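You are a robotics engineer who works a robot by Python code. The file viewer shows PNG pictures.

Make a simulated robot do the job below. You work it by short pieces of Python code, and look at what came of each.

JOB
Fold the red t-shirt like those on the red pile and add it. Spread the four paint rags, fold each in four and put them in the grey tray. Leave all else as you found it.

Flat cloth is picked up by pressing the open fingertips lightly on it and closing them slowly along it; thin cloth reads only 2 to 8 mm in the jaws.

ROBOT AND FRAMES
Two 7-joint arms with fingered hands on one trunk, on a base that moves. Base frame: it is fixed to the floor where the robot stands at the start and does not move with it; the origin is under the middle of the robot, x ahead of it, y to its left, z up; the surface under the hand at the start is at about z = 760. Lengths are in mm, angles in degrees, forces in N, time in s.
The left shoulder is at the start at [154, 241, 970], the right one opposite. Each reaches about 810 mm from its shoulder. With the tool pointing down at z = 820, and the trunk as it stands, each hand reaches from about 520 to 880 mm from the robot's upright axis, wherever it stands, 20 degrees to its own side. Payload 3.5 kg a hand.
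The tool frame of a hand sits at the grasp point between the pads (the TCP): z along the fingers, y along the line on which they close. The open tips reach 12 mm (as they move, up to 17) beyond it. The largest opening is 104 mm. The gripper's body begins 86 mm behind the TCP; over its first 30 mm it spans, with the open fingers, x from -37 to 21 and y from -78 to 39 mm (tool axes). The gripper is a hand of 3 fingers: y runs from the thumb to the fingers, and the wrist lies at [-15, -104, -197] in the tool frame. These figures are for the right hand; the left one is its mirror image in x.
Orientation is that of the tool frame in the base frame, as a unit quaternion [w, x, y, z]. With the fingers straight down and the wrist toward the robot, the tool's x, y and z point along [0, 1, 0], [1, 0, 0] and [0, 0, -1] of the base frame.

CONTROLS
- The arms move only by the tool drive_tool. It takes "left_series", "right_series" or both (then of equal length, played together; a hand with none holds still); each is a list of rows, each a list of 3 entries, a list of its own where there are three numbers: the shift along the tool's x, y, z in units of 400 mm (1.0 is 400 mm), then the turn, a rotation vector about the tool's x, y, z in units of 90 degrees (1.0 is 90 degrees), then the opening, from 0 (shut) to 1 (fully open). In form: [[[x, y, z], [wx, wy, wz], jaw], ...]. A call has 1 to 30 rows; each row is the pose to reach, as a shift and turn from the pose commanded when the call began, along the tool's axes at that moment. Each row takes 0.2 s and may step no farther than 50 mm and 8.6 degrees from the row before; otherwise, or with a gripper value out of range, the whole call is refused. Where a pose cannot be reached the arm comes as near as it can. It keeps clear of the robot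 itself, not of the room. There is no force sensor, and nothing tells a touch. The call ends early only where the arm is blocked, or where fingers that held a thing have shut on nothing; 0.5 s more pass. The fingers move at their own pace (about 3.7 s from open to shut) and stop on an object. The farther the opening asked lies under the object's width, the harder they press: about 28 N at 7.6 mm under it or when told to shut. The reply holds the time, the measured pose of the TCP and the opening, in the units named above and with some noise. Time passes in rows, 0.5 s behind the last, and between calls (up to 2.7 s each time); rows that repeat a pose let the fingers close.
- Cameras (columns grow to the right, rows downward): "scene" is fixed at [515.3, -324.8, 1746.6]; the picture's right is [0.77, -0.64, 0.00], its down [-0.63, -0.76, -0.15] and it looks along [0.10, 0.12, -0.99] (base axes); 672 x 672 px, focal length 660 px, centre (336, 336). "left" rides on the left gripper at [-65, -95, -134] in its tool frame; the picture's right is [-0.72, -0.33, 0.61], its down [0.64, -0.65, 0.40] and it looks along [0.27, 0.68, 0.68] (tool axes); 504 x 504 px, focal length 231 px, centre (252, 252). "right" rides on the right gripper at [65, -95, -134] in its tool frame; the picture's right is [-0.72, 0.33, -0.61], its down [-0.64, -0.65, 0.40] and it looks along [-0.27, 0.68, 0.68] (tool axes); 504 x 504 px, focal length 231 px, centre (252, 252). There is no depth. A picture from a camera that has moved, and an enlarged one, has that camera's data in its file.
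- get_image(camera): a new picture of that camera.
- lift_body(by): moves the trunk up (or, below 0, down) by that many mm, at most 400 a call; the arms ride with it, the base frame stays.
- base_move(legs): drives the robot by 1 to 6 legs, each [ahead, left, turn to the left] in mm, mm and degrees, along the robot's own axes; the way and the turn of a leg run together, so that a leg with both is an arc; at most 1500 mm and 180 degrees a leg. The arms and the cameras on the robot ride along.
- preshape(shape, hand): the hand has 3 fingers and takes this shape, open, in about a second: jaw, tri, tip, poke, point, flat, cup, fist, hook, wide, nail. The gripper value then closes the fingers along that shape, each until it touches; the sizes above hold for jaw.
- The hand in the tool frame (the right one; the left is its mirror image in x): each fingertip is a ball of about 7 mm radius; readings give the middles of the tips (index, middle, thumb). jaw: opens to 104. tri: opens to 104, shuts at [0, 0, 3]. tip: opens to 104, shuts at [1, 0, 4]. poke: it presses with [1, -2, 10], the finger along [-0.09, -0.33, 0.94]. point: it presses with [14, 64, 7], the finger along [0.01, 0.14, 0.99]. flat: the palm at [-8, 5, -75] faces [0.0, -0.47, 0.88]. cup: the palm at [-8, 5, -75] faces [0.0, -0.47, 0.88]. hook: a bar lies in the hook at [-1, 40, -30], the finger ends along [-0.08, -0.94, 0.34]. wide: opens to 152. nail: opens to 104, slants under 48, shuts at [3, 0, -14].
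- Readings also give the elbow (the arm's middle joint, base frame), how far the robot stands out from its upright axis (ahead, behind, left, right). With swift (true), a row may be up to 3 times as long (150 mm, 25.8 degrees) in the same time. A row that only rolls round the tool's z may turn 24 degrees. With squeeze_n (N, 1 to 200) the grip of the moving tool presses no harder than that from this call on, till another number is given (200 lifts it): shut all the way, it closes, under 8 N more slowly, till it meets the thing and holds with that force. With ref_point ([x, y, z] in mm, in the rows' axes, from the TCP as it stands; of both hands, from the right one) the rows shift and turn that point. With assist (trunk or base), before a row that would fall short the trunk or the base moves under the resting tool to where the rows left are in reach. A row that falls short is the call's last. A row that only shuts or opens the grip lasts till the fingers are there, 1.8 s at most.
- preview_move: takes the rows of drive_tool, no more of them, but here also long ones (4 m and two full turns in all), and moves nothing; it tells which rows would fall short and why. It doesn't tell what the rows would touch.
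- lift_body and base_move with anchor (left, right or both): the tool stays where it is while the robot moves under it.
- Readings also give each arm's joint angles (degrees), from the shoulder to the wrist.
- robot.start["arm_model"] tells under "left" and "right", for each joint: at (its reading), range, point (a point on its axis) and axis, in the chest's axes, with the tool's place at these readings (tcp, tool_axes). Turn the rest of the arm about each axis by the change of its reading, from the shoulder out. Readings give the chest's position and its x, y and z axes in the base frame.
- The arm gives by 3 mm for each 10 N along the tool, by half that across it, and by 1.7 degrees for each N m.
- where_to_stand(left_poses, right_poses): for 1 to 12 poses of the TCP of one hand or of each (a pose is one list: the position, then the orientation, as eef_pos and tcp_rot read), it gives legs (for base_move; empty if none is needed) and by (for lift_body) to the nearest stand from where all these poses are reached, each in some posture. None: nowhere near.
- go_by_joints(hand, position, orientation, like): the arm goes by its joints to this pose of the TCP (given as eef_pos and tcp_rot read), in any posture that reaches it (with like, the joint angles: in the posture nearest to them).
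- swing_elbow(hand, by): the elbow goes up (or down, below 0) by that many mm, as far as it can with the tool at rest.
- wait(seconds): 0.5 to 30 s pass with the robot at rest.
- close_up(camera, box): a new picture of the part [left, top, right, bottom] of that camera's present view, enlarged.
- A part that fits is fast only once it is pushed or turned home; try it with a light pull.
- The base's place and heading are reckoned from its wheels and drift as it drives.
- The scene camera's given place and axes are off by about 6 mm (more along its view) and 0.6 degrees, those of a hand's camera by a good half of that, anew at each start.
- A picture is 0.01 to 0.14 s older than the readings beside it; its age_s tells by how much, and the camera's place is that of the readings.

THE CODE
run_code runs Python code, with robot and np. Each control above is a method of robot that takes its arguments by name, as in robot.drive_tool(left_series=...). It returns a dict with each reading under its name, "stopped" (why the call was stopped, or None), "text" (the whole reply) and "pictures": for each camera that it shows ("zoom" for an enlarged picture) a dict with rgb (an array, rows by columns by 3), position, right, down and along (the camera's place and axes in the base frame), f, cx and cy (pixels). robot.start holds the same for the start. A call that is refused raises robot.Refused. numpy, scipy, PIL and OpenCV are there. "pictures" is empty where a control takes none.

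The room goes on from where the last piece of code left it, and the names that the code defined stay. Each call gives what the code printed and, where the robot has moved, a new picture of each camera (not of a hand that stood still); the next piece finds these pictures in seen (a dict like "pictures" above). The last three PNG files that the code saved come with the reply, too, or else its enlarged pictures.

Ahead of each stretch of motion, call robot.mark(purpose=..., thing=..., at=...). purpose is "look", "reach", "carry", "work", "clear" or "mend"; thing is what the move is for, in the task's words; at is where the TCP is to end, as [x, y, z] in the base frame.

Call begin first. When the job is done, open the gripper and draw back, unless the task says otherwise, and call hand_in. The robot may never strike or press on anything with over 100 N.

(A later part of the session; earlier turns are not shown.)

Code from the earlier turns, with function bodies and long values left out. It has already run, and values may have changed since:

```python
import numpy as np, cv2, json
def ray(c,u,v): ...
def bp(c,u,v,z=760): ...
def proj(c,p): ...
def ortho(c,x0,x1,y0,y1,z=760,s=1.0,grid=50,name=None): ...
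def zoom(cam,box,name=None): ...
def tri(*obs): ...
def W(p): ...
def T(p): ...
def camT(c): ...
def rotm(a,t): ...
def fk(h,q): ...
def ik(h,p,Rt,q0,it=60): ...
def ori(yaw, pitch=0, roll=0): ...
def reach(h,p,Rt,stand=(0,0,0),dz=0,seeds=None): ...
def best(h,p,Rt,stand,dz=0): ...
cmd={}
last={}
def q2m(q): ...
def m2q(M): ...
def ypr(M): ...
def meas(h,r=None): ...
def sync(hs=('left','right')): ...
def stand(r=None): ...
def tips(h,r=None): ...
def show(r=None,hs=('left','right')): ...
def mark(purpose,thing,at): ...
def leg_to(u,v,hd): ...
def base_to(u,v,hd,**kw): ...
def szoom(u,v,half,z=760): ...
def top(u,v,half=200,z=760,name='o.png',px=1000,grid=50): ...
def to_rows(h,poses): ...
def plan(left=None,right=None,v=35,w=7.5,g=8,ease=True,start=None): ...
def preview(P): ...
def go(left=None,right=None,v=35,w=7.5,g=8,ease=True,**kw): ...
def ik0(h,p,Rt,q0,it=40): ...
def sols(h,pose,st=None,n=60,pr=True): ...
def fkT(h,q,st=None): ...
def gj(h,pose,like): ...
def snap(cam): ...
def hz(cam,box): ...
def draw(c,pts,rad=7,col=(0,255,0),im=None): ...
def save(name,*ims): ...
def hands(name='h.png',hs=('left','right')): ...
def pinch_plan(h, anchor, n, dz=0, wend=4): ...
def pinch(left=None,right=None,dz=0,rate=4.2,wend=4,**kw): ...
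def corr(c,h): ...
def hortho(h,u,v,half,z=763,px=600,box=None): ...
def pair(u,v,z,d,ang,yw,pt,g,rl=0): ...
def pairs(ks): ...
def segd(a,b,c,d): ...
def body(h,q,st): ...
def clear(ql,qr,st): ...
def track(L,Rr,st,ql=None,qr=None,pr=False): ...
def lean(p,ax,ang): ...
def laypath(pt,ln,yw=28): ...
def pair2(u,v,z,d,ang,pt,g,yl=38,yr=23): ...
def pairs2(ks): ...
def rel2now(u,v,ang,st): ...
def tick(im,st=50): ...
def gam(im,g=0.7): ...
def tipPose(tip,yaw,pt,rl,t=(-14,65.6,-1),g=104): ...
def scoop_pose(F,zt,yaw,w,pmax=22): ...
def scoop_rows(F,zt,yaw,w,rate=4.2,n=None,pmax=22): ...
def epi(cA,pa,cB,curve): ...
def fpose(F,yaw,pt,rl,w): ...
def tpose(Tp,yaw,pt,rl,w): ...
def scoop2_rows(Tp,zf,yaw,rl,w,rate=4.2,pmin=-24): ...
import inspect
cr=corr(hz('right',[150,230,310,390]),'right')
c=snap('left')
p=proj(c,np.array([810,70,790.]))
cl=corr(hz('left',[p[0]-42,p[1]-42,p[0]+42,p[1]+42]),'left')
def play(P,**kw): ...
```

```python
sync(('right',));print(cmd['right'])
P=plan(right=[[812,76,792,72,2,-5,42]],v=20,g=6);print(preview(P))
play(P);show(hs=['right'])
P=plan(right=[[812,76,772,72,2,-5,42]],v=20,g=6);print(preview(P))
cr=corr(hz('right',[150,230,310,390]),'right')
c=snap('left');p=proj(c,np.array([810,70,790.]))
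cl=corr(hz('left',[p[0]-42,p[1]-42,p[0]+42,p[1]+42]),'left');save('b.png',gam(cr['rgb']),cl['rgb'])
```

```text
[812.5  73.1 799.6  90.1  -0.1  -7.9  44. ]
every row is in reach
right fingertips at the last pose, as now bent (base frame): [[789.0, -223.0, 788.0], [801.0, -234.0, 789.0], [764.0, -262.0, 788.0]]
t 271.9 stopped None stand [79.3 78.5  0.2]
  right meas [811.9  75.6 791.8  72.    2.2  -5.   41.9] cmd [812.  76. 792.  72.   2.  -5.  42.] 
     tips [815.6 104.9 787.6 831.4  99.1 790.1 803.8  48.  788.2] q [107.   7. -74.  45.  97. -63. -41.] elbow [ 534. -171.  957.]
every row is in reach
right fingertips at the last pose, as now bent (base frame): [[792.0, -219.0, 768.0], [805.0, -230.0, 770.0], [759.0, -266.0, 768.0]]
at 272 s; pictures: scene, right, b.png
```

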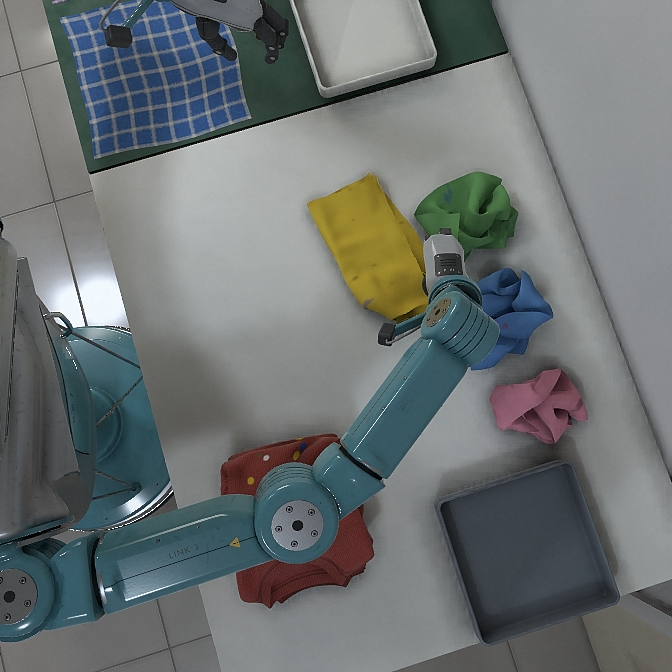

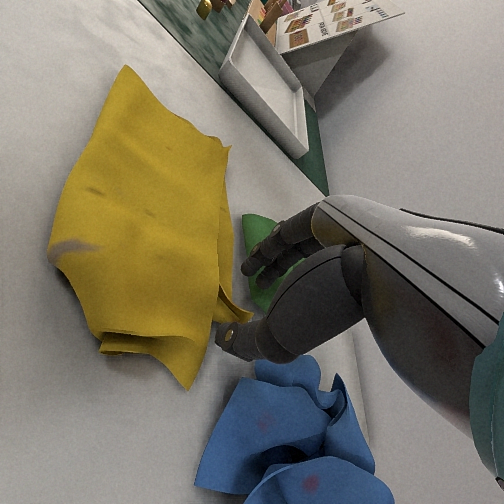

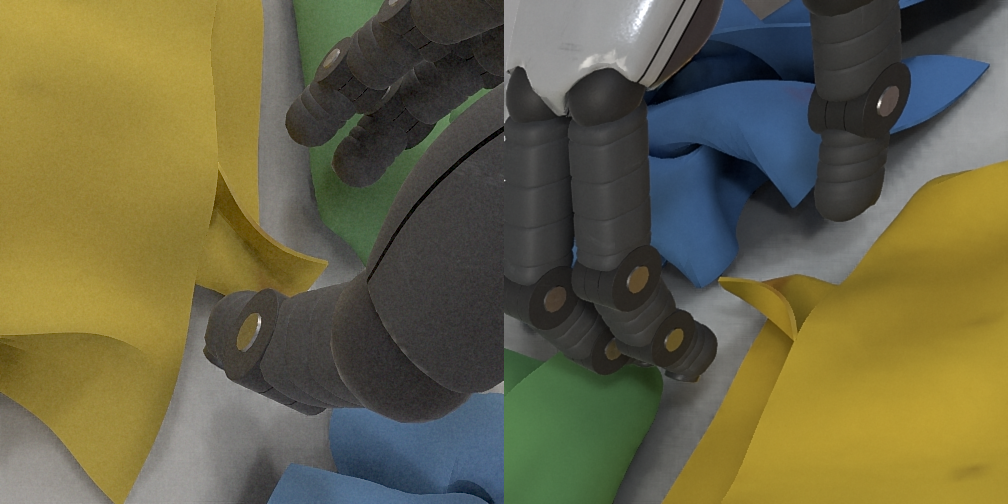

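```python
P=plan(right=[[818,73,786,80,2,-5,38],[818,73,771.5,80,2,-5,38]],v=20,g=6);t=preview(P);print(t)
if 'short' not in t:
    play(P);show(hs=['right'])
    r=pinch(right=-0.8,squeeze_n=10);show(hs=['right'])
cr=corr(hz('right',[150,230,310,390]),'right')
c=snap('left');p=proj(c,np.array([810,70,790.]))
cl=corr(hz('left',[p[0]-42,p[1]-42,p[0]+42,p[1]+42]),'left');save('b.png',gam(cr['rgb']),cl['rgb'])
```

```text
every row is in reach
right fingertips at the last pose, as now bent (base frame): [[793.0, -222.0, 768.0], [807.0, -231.0, 769.0], [767.0, -273.0, 767.0]]
t 272.8 stopped None stand [79.3 78.5  0.2]
  right meas [817.5  72.8 773.2  79.9   2.   -5.   38. ] cmd [818.   73.  771.5  80.    2.   -5.   38. ] 
     tips [815.6  99.9 769.9 832.5  96.5 771.7 813.1  47.4 768.6] q [107.  -0. -70.  27. 101. -69. -61.] elbow [ 533. -131.  957.]
t 275.2 stopped None stand [79.3 78.4  0.2]
  right meas [815.2  59.3 771.2  79.8   1.8  -4.8  13.6] cmd [815.6  59.6 771.   80.    2.   -5.    0. ] 
     tips [810.5  69.8 769.3 828.2  67.6 770.4 813.   53.1 770.3] q [106.   4. -71.  33. 100. -68. -58.] elbow [ 535. -154.  951.]
at 275 s; pictures: scene, right, b.png
```

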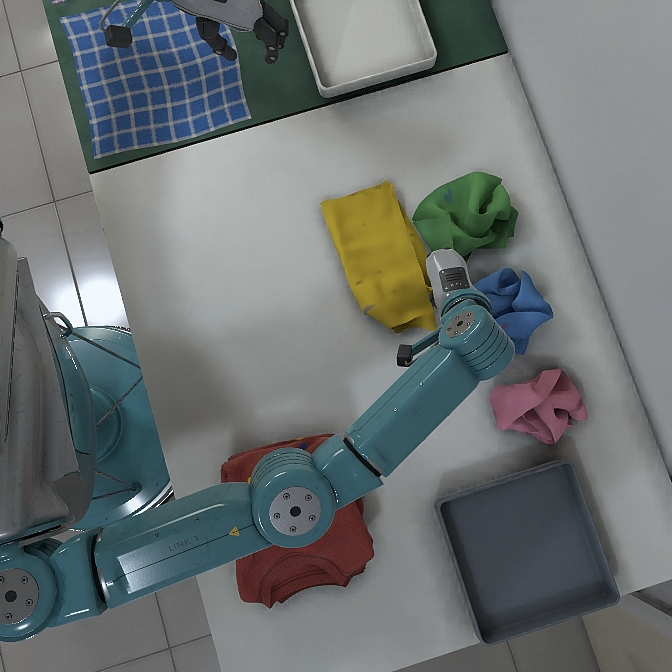

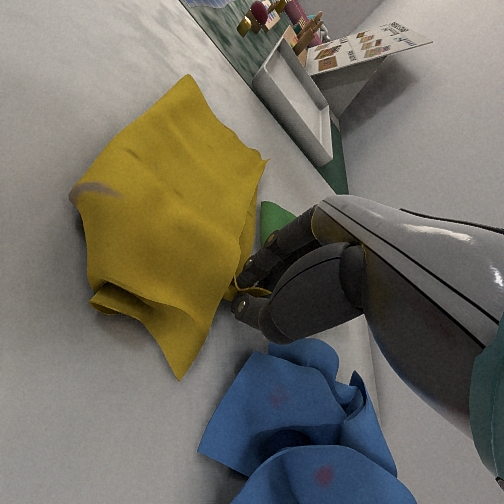

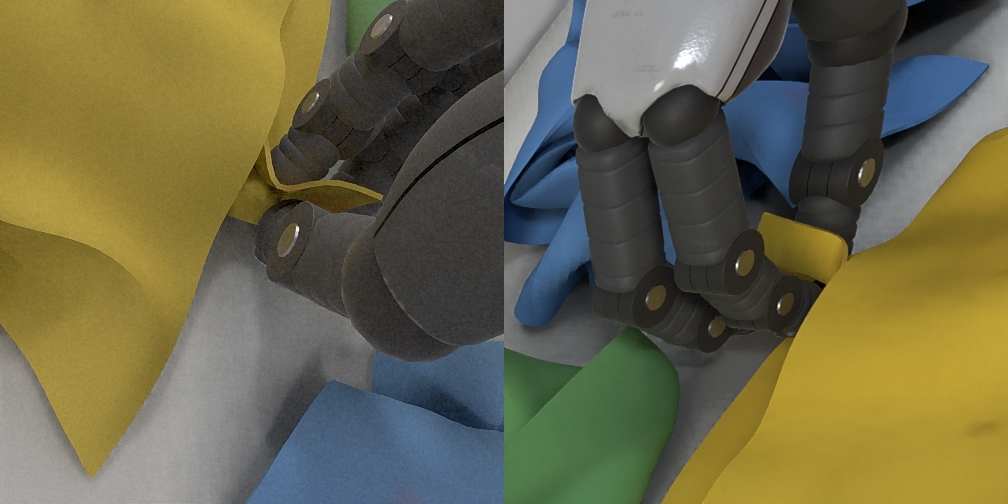

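```python
K=[[815,60,778,80,2,-5,0],[805,68,815,78,2,-5,0],[750,100,920,55,2,-2,0],[690,105,1020,30,4,0,0],[650,100,1095,20,8,0,0]]
P=plan(right=K,v=38);t=preview(P);print(t)
if 'short' not in t:
    mark('mend','yellow rag',K[-1][:3])
    play(P,squeeze_n=12);show()
c=snap('left');p=proj(c,np.array([650,100,930.]));print(p)
```

```text
every row is in reach
right fingertips at the last pose, as now bent (base frame): [[648.0, -154.0, 1094.0], [649.0, -171.0, 1094.0], [632.0, -159.0, 1094.0]]
t 278.1 stopped None stand [79.3 78.4  0.2]
  left meas [643.  405.3 930.  -19.9   8.1  -0.2  38.4] cmd [642.8 405.5 930.1 -19.9   8.1  -0.2  38. ] 
     tips [666.1 390.6 929.4 671.2 406.8 930.1 618.  414.1 923.6] q [132.  79. -84. 117.  90. -68.  21.] elbow [ 311.  611. 1005.]
  right meas [ 650.7   99.8 1095.    20.     7.7    0.3    4.8] cmd [ 650.  100. 1095.   20.    8.    0.    0.] 
     tips [ 658.8  108.  1091.8  660.2   92.  1093.7  645.7   97.9 1092.8] q [148.  14. -78.  83.  88. -87.  54.] elbow [ 470. -204. 1156.]
[483.3 -17.4]
at 279 s; pictures: scene, right
```

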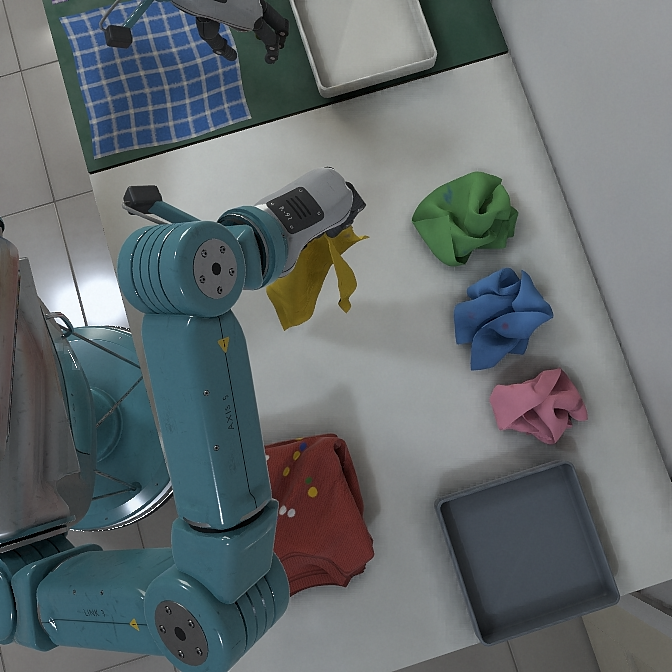

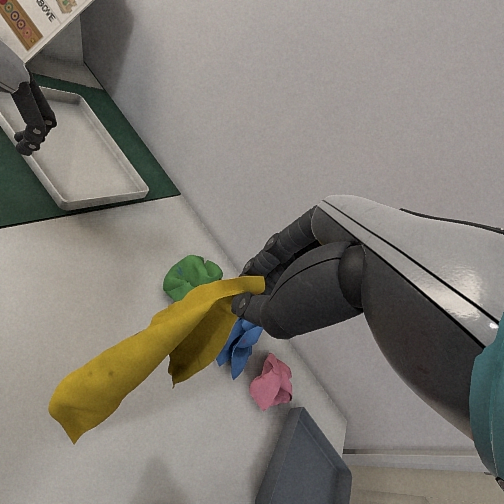

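```python
cl=corr(hz('left',[330,0,504,174]),'left');cr=corr(hz('right',[40,230,280,470]),'right');cs=szoom(640,100,110,860)
save('a.png',gam(snap('left')['rgb']),gam(cl['rgb']));save('b.png',gam(cr['rgb']),cs['rgb'])
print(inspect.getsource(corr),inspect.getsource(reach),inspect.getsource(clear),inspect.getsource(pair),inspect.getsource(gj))
```

```text
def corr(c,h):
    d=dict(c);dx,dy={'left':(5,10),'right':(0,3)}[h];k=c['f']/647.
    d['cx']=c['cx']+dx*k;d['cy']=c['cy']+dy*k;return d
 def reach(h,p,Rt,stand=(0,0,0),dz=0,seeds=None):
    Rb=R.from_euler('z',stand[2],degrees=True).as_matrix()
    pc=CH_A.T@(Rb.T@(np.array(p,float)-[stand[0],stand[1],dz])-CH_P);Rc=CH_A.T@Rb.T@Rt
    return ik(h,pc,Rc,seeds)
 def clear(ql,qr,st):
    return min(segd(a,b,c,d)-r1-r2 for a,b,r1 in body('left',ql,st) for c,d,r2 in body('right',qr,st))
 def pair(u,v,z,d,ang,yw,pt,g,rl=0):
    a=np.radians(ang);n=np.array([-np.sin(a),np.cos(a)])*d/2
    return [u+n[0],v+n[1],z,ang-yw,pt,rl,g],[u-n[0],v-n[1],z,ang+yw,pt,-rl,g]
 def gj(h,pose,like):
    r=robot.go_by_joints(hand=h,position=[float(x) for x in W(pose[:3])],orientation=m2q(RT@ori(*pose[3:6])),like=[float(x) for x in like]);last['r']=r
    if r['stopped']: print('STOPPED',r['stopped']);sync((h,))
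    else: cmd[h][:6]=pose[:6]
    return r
at 284 s; pictures: a.png, b.png
```

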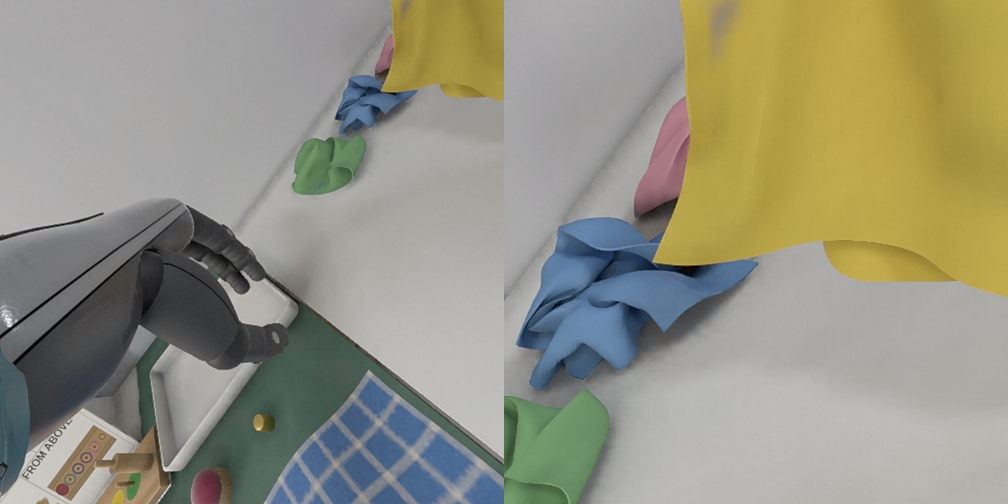

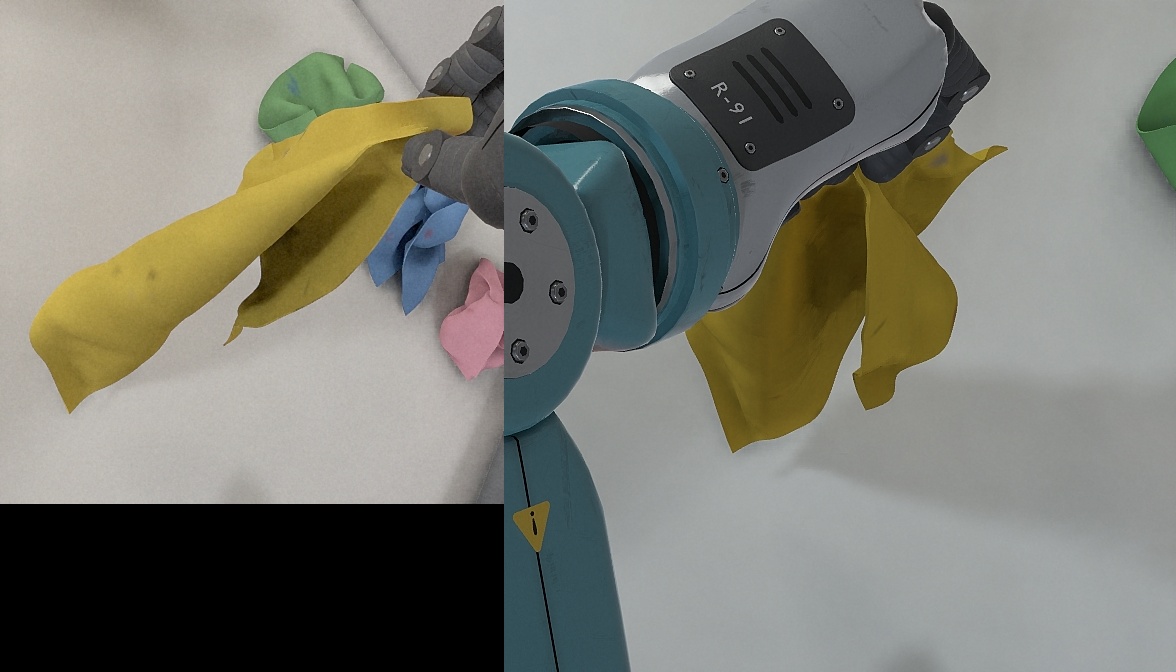

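```python
print(tri((cs,503,148),(cl,149,263)))
print(tri((cs,229,452),(cr,70,412)))
print(tri((cs,363,409),(cr,224,345)))
cl2=corr(hz('left',[330,0,504,174]),'left');cr2=corr(hz('right',[40,230,280,470]),'right');cs2=szoom(640,100,110,860)
save('a.png',gam(cl2['rgb']),gam(cr2['rgb']),cs2['rgb'])
show()
```

```text
(array([724.7, 146.6, 898.2]), [3.2, 3.2])
(array([581.3,  82.5, 780.8]), [1.6, 1.6])
(array([639. ,  63.3, 876.1]), [2.0, 2.0])
t 278.1 stopped None stand [79.3 78.4  0.2]
  left meas [643.  405.3 930.  -19.9   8.1  -0.2  38.4] cmd [642.8 405.5 930.1 -19.9   8.1  -0.2  38. ] 
     tips [666.1 390.6 929.4 671.2 406.8 930.1 618.  414.1 923.6] q [132.  79. -84. 117.  90. -68.  21.] elbow [ 311.  611. 1005.]
  right meas [ 650.7   99.8 1095.    20.     7.7    0.3    4.8] cmd [ 650.  100. 1095.   20.    8.    0.    0.] 
     tips [ 658.8  108.  1091.8  660.2   92.  1093.7  645.7   97.9 1092.8] q [148.  14. -78.  83.  88. -87.  54.] elbow [ 470. -204. 1156.]
at 284 s; pictures: a.png
```

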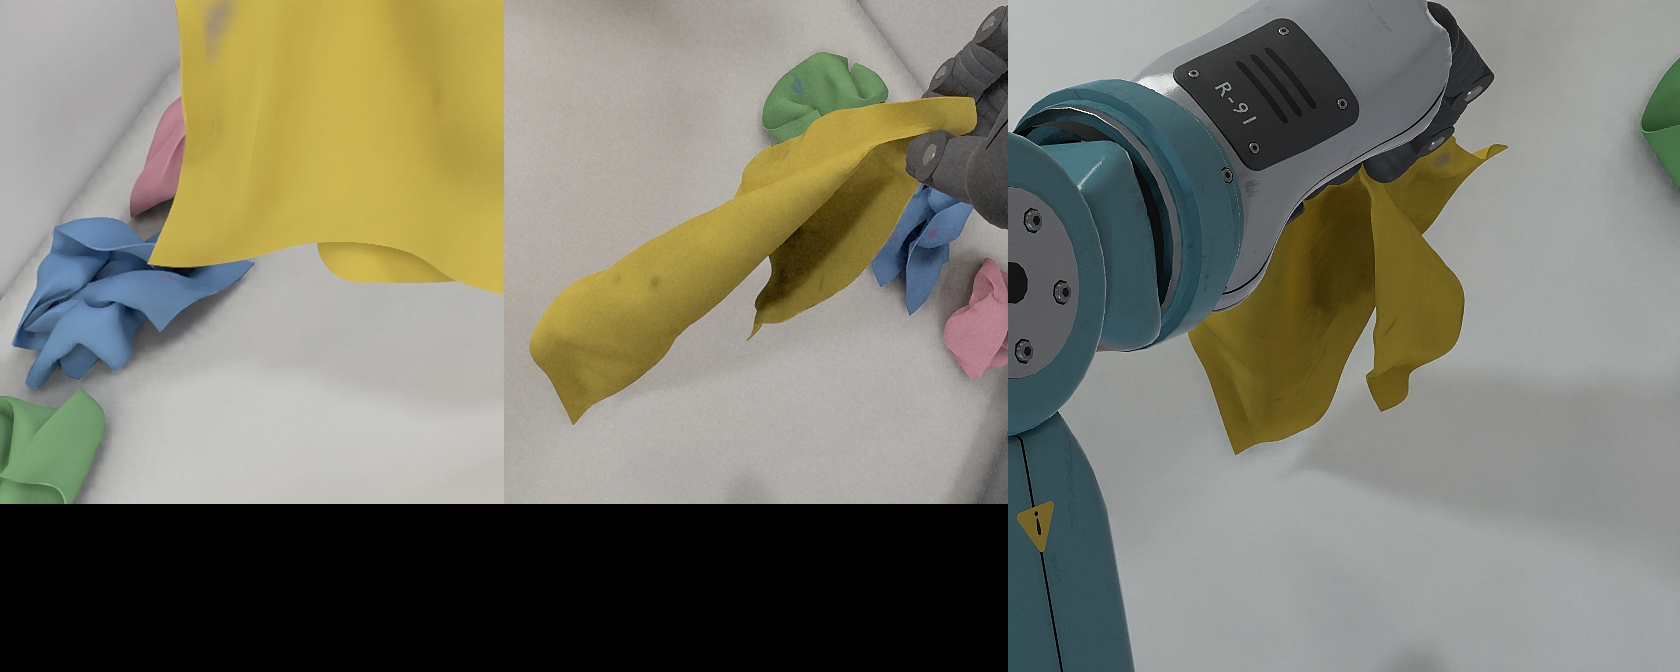

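```python
KL=[[660,300,950,-22,4,-22,46],[690,165,968,-25,0,-45,50]]
KR=[[650,70,1095,42,8,0,0],[650,40,1095,65,8,0,0]]
P=plan(left=KL,right=KR,v=28,w=4.5);t=preview(P);print(t,len(P['left']))
print(track(P['left'],P['right'],stand(),ql=[132,79,-84,117,90,-68,21],qr=[148,14,-78,83,88,-87,54],pr=True))
```

```text
every row is in reach
left fingertips at the last pose, as now bent (base frame): [[712.0, -138.0, 970.0], [721.0, -130.0, 957.0], [680.0, -96.0, 966.0]]
right fingertips at the last pose, as now bent (base frame): [[619.0, -205.0, 1092.0], [626.0, -218.0, 1094.0], [611.0, -218.0, 1093.0]] 12
[644. 397. 932. -20.   8.  -2.] [122.  77. -73. 115.  91. -71.  21.] 0 | [145.  14. -72.  84.  84. -90.  52.] 0 clear 253
[647. 378. 936. -20.   7.  -6.] [118.  74. -68. 113.  93. -72.  23.] 0 | [143.  15. -70.  84.  85. -89.  48.] 0 clear 253
[650. 359. 940. -21.   6. -10.] [116.  71. -65. 111.  95. -72.  24.] 0 | [142.  17. -69.  85.  86. -88.  43.] 0 clear 254
[653. 339. 943. -21.   5. -14.] [115.  69. -64. 109.  97. -73.  26.] 0 | [141.  18. -68.  85.  88. -87.  38.] 0 clear 248
[657. 318. 947. -22.   5. -19.] [114.  66. -62. 107.  99. -72.  28.] 0 | [140.  20. -66.  85.  90. -86.  33.] 0 clear 237
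[661. 297. 950. -22.   4. -23.] [113.  62. -61. 105. 100. -72.  30.] 0 | [138.  21. -65.  84.  92. -85.  28.] 0 clear 224
[665. 275. 954. -23.   3. -27.] [111.  59. -60. 103. 102. -71.  32.] 0 | [137.  22. -64.  84.  94. -85.  23.] 0 clear 211
[670. 252. 957. -23.   2. -31.] [110.  55. -59. 101. 102. -71.  34.] 0 | [136.  23. -63.  83.  96. -84.  18.] 0 clear 197
[675. 228. 960. -24.   2. -35.] [108.  52. -57.  99. 103. -70.  36.] 0 | [135.  23. -62.  81.  99. -84.  13.] 0 clear 183
[681. 203. 964. -24.   1. -39.] [106.  47. -56.  96. 103. -70.  37.] 0 | [135.  24. -61.  80. 102. -85.   8.] 0 clear 168
[687. 178. 967. -25.   0. -43.] [105.  43. -54.  93. 103. -69.  39.] 0 | [134.  24. -61.  78. 104. -85.   2.] 0 clear 153
[690. 165. 968. -25.   0. -45.] [104.  41. -52.  92. 102. -70.  40.] 0 | [134.  24. -60.  77. 105. -86.  -0.] 0 clear 145
(0, 25, 145)
at 284 s; pictures: scene
```

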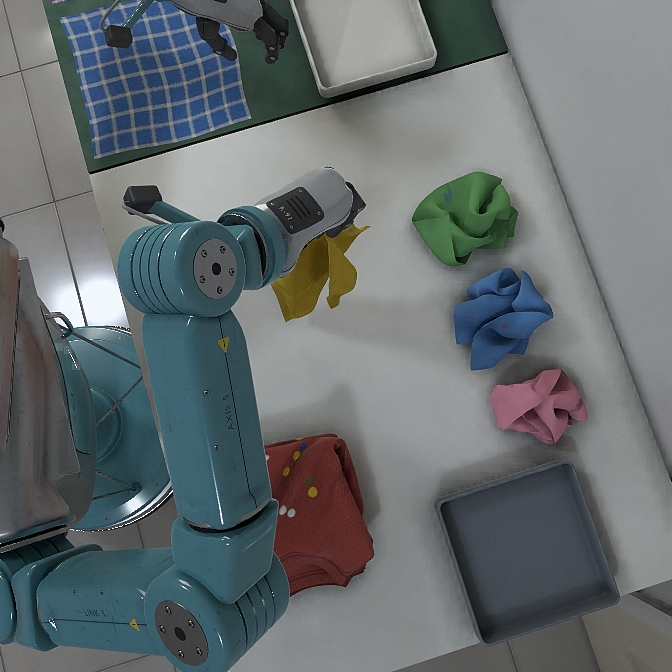

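```python
def smooth(P,n):
    # resample a plan to n rows with a cosine speed profile
    out={}
    for h,A in P.items():
        B=np.vstack([cmd[h],A]);s=np.r_[0,np.cumsum(np.r_[0.5,np.ones(len(A)-2),0.5])];s/=s[-1]
        tt=(1-np.cos(np.pi*np.arange(1,n+1)/n))/2
        out[h]=np.stack([np.interp(tt,s,B[:,i]) for i in range(7)],1)
    return out
mark('mend','yellow rag',KL[-1][:3])
play(smooth(P,13));show()
```

```text
t 286.8 stopped None stand [79.3 78.4  0.2]
  left meas [690.3 165.  968.  -25.1   0.1 -45.1  48.3] cmd [690. 165. 968. -25.   0. -45.  50.] 
     tips [715.3 145.8 969.3 720.6 155.9 957.8 659.6 176.6 965.4] q [121.  47. -80.  92. 119. -55.  34.] elbow [ 457.  521. 1013.]
  right meas [ 651.    39.5 1094.8   64.9    8.1    0.1    5.1] cmd [ 650.   40. 1095.   65.    8.    0.    0.] 
     tips [ 651.    51.  1091.7  663.3   40.7 1093.6  648.8   34.6 1092.5] q [134.  25. -63.  78. 107. -84.  -1.] elbow [ 491. -263. 1094.]
at 287 s; pictures: scene, right, left
```

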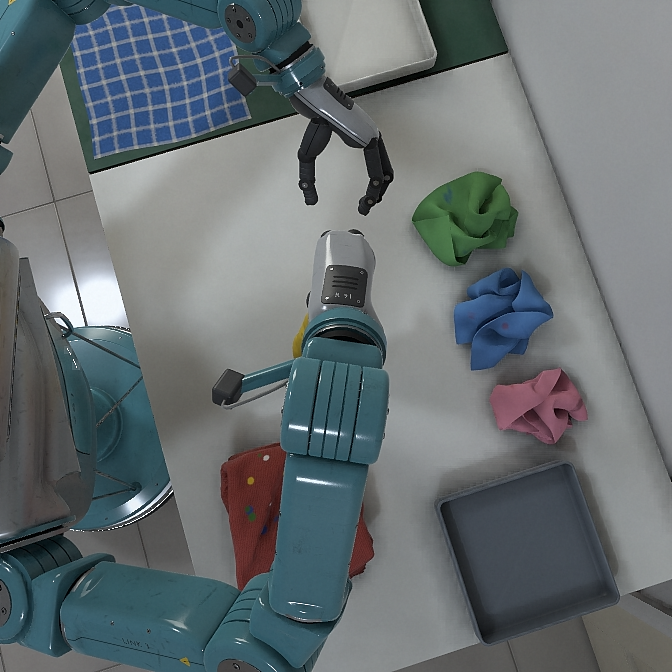

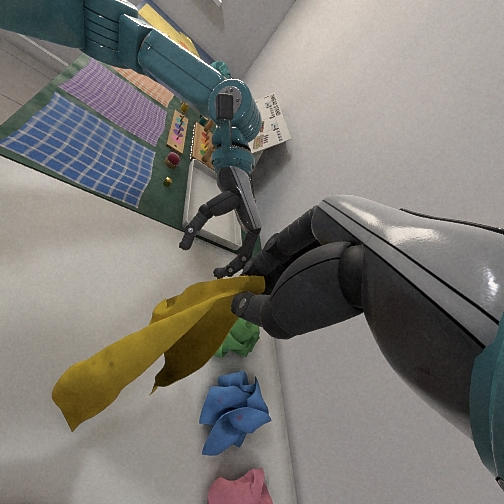

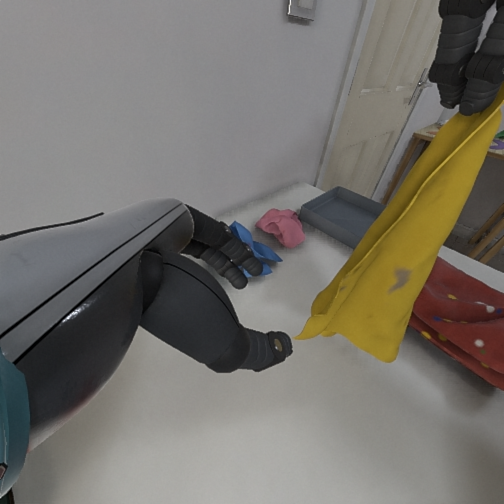

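```python
cl=corr(hz('left',[170,170,390,390]),'left');cr=corr(hz('right',[40,170,280,410]),'right');cs=szoom(660,110,90,900)
save('a.png',draw(cl,tips('left'),im=gam(cl['rgb'])),gam(cr['rgb']),cs['rgb'])
```

```text
at 287 s; pictures: a.png
```

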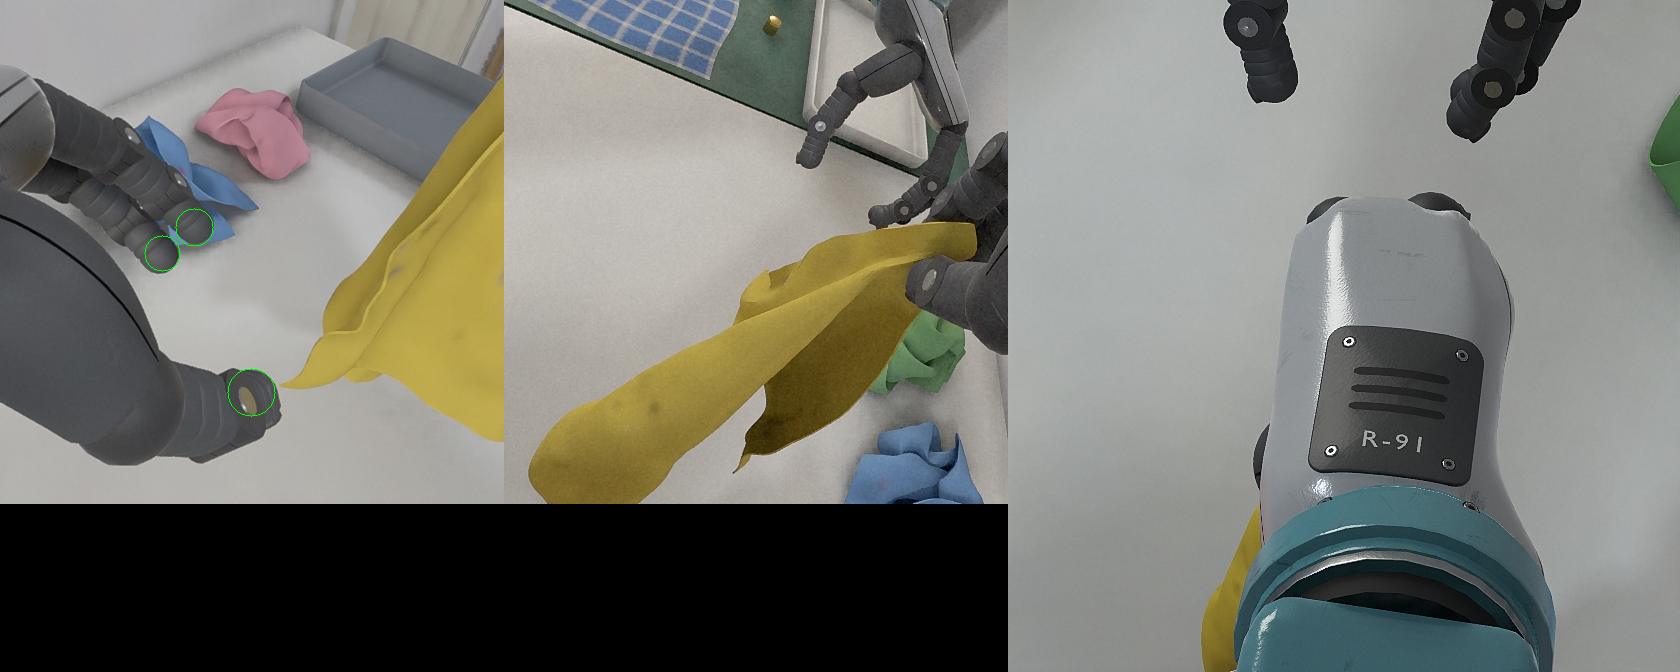

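```python
print(tri((cl,282,386),(cr,265,271)))
cl=corr(hz('left',[275,255,385,365]),'left');cr=corr(hz('right',[140,265,220,345]),'right')
save('a.png',gam(cl['rgb'],0.9),gam(cr['rgb'],0.8))
```

```text
(array([670.4, 126.8, 892. ]), [0.4, 0.4])
at 287 s; pictures: a.png
```

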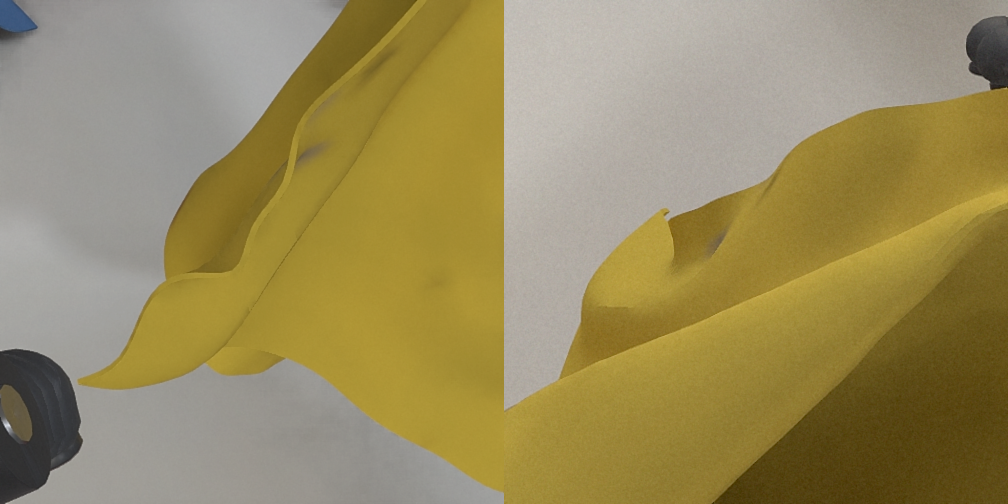

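```python
C,e=tri((cl,80,382),(cr,163,209));print(C,e)
side=[(163,209),(167,220),(170,240),(171,260)]
for pa in [(135,320),(165,282),(235,270),(285,180),(305,115),(370,45)]:
    print(pa,epi(cl,pa,cr,side),epi(cl,pa,cr,[(165,216),(200,200),(262,180),(290,145),(360,112),(480,92)]))
bot=[(163,209),(130,236),(95,268),(80,305),(72,345),(57,378)]
for pa in [(130,388),(200,365),(245,318)]:
    print('bot',pa,epi(cl,pa,cr,bot))
```

```text
[670.1 127.7 892.7] [0.3, 0.3]
(135, 320) (array([669.2, 112.4, 902.6]), [0.0, 0.0]) (array([667.1, 119.2, 912.9]), [0.0, 0.0])
(165, 282) (array([667. , 106.6, 912.2]), [1.3, 1.3]) (array([665.5, 115.5, 925. ]), [0.1, 0.1])
(235, 270) (array([656.3, 106.4, 930.6]), [0.0, 0.0]) (array([656.2, 107.1, 931.5]), [0.0, 0.0])
(285, 180) (array([656.1,  91.7, 943.7]), [2.8, 2.8]) (array([656.5, 101.8, 955.4]), [0.0, 0.0])
(305, 115) (array([655.7,  86.6, 955.3]), [6.7, 6.7]) (array([658.9,  99.7, 970. ]), [0.0, 0.0])
(370, 45) (array([650.8,  79.5, 972.1]), [8.4, 8.4]) (array([655. ,  97.3, 989.3]), [0.0, 0.0])
bot (130, 388) (array([662.5, 118.6, 889.7]), [0.0, 0.0])
bot (200, 365) (array([654.5, 105.1, 894.5]), [0.1, 0.1])
bot (245, 318) (array([651. , 103.4, 916.1]), [0.0, 0.0])
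at 287 s; pictures: none, as the robot has not moved
```

```python
G=np.array([660,106,906.]);o=(-25,-8,-50);Rg=ori(*o)
g0=G-3.5*Rg[:,2]-1.5*Rg[:,0]
K=[list(g0-35*Rg[:,2])+list(o)+[48],list(g0)+list(o)+[42]]
P=plan(left=K,v=22);t=preview(P);print(t,np.round(K))
if 'short' not in t:
    play(P)
    cl=corr(hz('left',[190,210,350,370]),'left');a=gam(cl['rgb'])
    r=pinch(left=0,squeeze_n=12);show(hs=['left'])
    cl=corr(hz('left',[190,210,350,370]),'left');save('a.png',a,gam(cl['rgb']))
```

```text
every row is in reach
left fingertips at the last pose, as now bent (base frame): [[667.0, -184.0, 907.0], [674.0, -175.0, 894.0], [628.0, -134.0, 912.0]] [[675. 130. 932. -25.  -8. -50.  48.]
 [661. 107. 909. -25.  -8. -50.  42.]]
t 293.4 stopped None stand [79.3 78.4  0.2]
  left meas [660.8 107.3 909.5 -25.1  -8.  -49.9   0. ] cmd [661.2 107.4 909.4 -25.   -8.  -50.    0. ] 
     tips [661.2 100.2 909.9 662.2 112.3 897.5 653.2 108.8 906.8] q [118.  42. -86.  98. 116. -47.  45.] elbow [ 473.  504. 1000.]
at 294 s; pictures: scene, left, a.png
```

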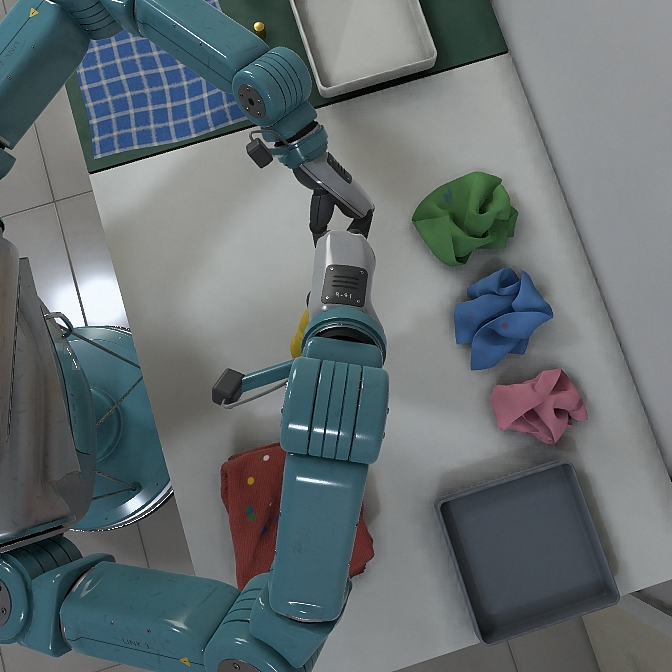

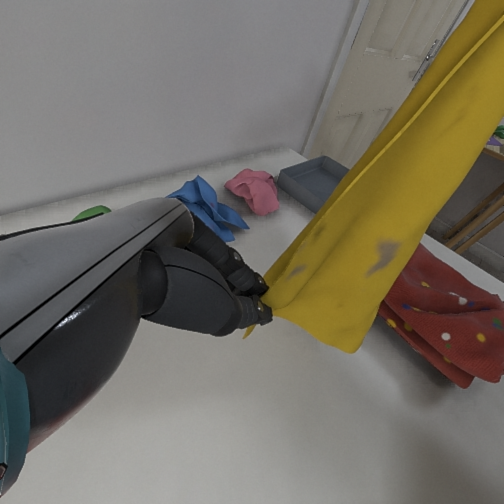

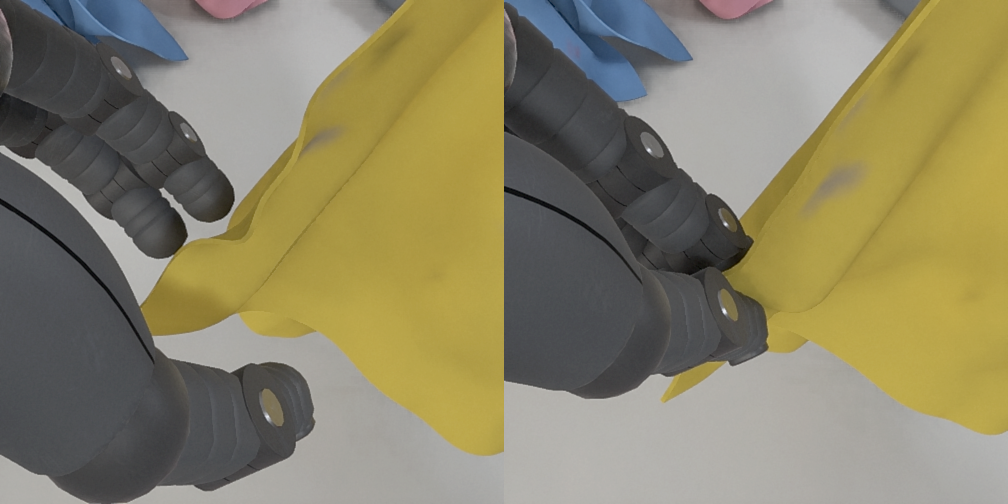

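```python
KL=[[645,172,962,-25,-4,-38,0],[610,216,1035,-25,4,-14,0],[540,219,1040,-25,8,0,0]]
KR=[[645,36,1090,55,8,0,0],[610,32,1065,38,8,0,0],[540,31,1040,28,8,0,0]]
P=plan(left=KL,right=KR,v=28,w=6);t=preview(P);print(t,len(P['left']))
print(np.linalg.norm(P['left'][:,:3]-P['right'][:,:3],axis=1).round())
print(track(P['left'],P['right'],stand(),ql=[118,42,-86,98,116,-47,45],qr=[134,25,-63,78,107,-84,-1]))
L,Rr=pairs([(495,125,1010,188,0,27,4,0),(520,125,978,188,0,26,4,0),(585,125,915,188,0,24,4,0),(645,125,862,188,0,22,4,0),(705,125,810,188,0,20,2,0),(750,125,782,188,0,20,0,0)])
print(track(L,Rr,stand(),pr=True))
```

```text
every row is in reach
left fingertips at the last pose, as now bent (base frame): [[580.0, -11.0, 1036.0], [594.0, -1.0, 1036.0], [582.0, 0.0, 1036.0]]
right fingertips at the last pose, as now bent (base frame): [[519.0, -174.0, 1037.0], [517.0, -190.0, 1039.0], [505.0, -181.0, 1038.0]] 12
[195. 191. 189. 186. 183. 183. 184. 186. 187. 187. 188. 188.]
(0, 19, 116)
[ 495.  219. 1010.  -27.    4.    0.] [141.  52. -61. 133. 104. -92.  61.] 0 | [145.  32. -67. 128.  97. -92.  75.] 0 clear 111
[520. 219. 978. -26.   4.   0.] [137.  53. -66. 135.  97. -88.  61.] 0 | [141.  33. -72. 130.  91. -89.  75.] 0 clear 106
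[585. 219. 915. -24.   4.   0.] [127.  53. -75. 132.  80. -81.  58.] 0 | [132.  34. -81. 127.  76. -82.  72.] 0 clear 98
[645. 219. 862. -22.   4.   0.] [118.  50. -80. 124.  69. -75.  55.] 0 | [123.  33. -86. 119.  66. -77.  68.] 0 clear 89
[705. 219. 810. -20.   2.   0.] [111.  45. -82. 111.  63. -70.  49.] 0 | [115.  29. -87. 105.  60. -72.  60.] 0 clear 78
[750. 219. 782. -20.   0.   0.] [107.  39. -81.  97.  63. -67.  41.] 0 | [110.  25. -85.  91.  60. -69.  51.] 0 clear 75
(0, 9, 75)
at 297 s; pictures: scene
```

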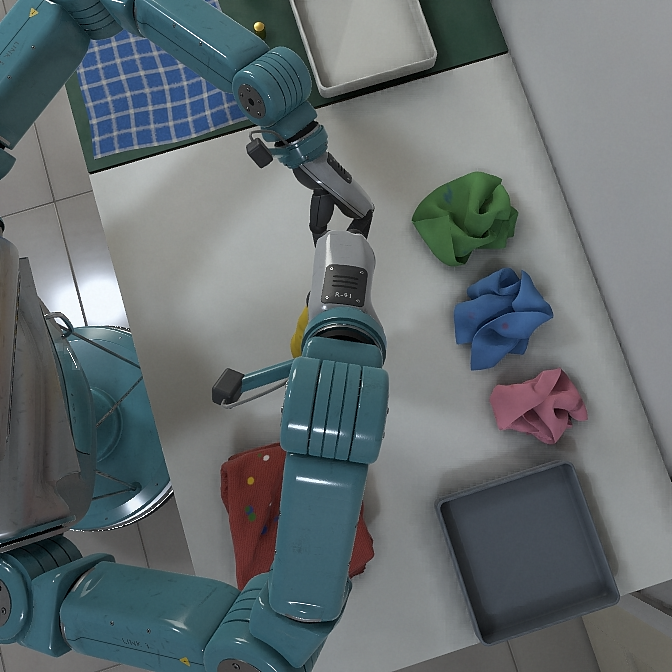

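```python
KL[-1]=[500,219,1020,-27,4,0,0];KR[-1]=[500,31,1020,27,4,0,0]
P=plan(left=KL,right=KR,v=28,w=6);t=preview(P);print(t)
if 'short' not in t:
    mark('mend','yellow rag',KL[-1][:3])
    play(smooth(P,15));show()
```

```text
every row is in reach
left fingertips at the last pose, as now bent (base frame): [[543.0, 5.0, 1016.0], [557.0, 14.0, 1015.0], [545.0, 16.0, 1017.0]]
right fingertips at the last pose, as now bent (base frame): [[482.0, -159.0, 1017.0], [480.0, -174.0, 1019.0], [468.0, -165.0, 1019.0]]
t 300.3 stopped None stand [79.3 78.4  0.2]
  left meas [ 499.9  219.1 1020.   -27.2    4.1   -0.2    0. ] cmd [ 500.  219. 1020.  -27.    4.   -0.    0.] 
     tips [ 499.5  213.8 1016.1  508.4  228.4 1015.3  496.6  224.8 1016.1] q [150.  53. -71. 131. 106. -87.  59.] elbow [ 386.  545. 1105.]
  right meas [ 500.1   31.  1020.    26.8    3.8    0.1    4.8] cmd [ 500.   31. 1020.   27.    4.    0.    0.] 
     tips [ 507.    40.  1016.1  510.4   24.3 1018.3  495.2   28.4 1018.1] q [148.  34. -71. 126.  99. -88.  72.] elbow [ 442. -304. 1140.]
at 301 s; pictures: scene, right, left
```

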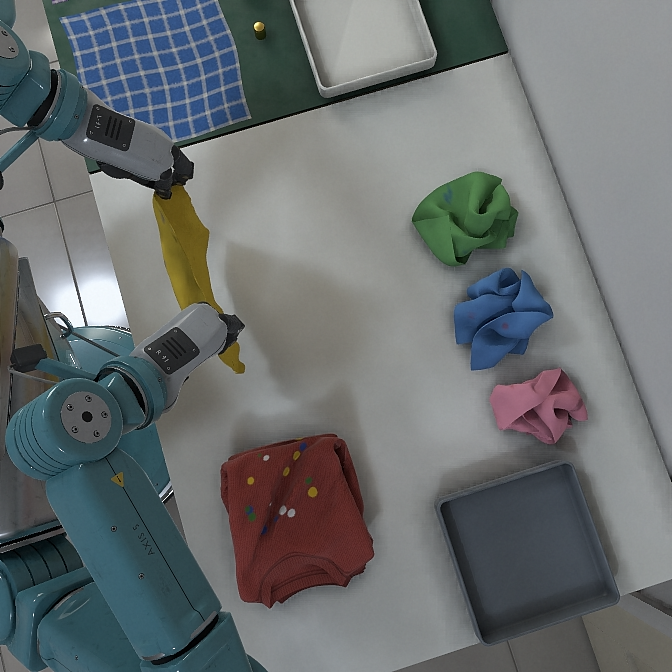

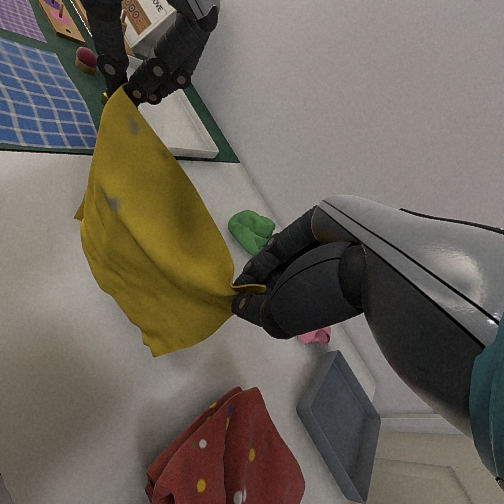

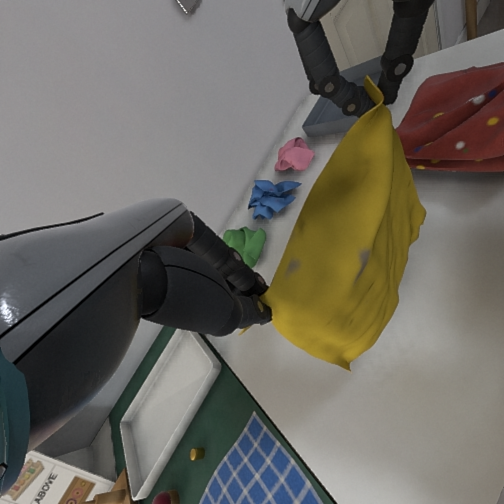

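```python
L,Rr=pairs([(522,125,980,190,0,26,4,0),(590,125,915,192,0,24,3,0),(650,125,862,192,0,22,0,0),(712,125,810,192,0,20,-6,0),(756,125,781,192,0,20,-12,0)])
P=plan(left=L,right=Rr,v=30,w=6);t=preview(P);print(t,track(P['left'],P['right'],stand()))
if 'short' not in t:
    mark('work','yellow rag',L[-1][:3])
    play(P);show()
    top(660,125,190,name='c.png')
```

```text
every row is in reach
left fingertips at the last pose, as now bent (base frame): [[779.0, -92.0, 777.0], [792.0, -81.0, 776.0], [780.0, -81.0, 779.0]]
right fingertips at the last pose, as now bent (base frame): [[716.0, -261.0, 775.0], [713.0, -276.0, 777.0], [703.0, -265.0, 781.0]] (0, 9, 58)
t 305.6 stopped None stand [79.3 78.5  0.2]
  left meas [755.8 220.8 780.5 -20.3 -12.2  -0.2   0. ] cmd [756. 221. 781. -20. -12.   0.   0.] 
     tips [755.  216.  776.1 761.8 231.6 775.  751.2 225.6 778.2] q [117.  31. -94.  82.  81. -68.  33.] elbow [504. 453. 995.]
  right meas [755.8  29.  780.3  19.9 -12.    0.    5.1] cmd [756.  29. 781.  20. -12.   0.   0.] 
     tips [762.4  36.6 773.7 764.7  21.  777.  750.4  27.  780. ] q [117.  18. -94.  75.  79. -70.  40.] elbow [ 528. -223.  997.]
at 306 s; pictures: scene, right, left, c.png
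```

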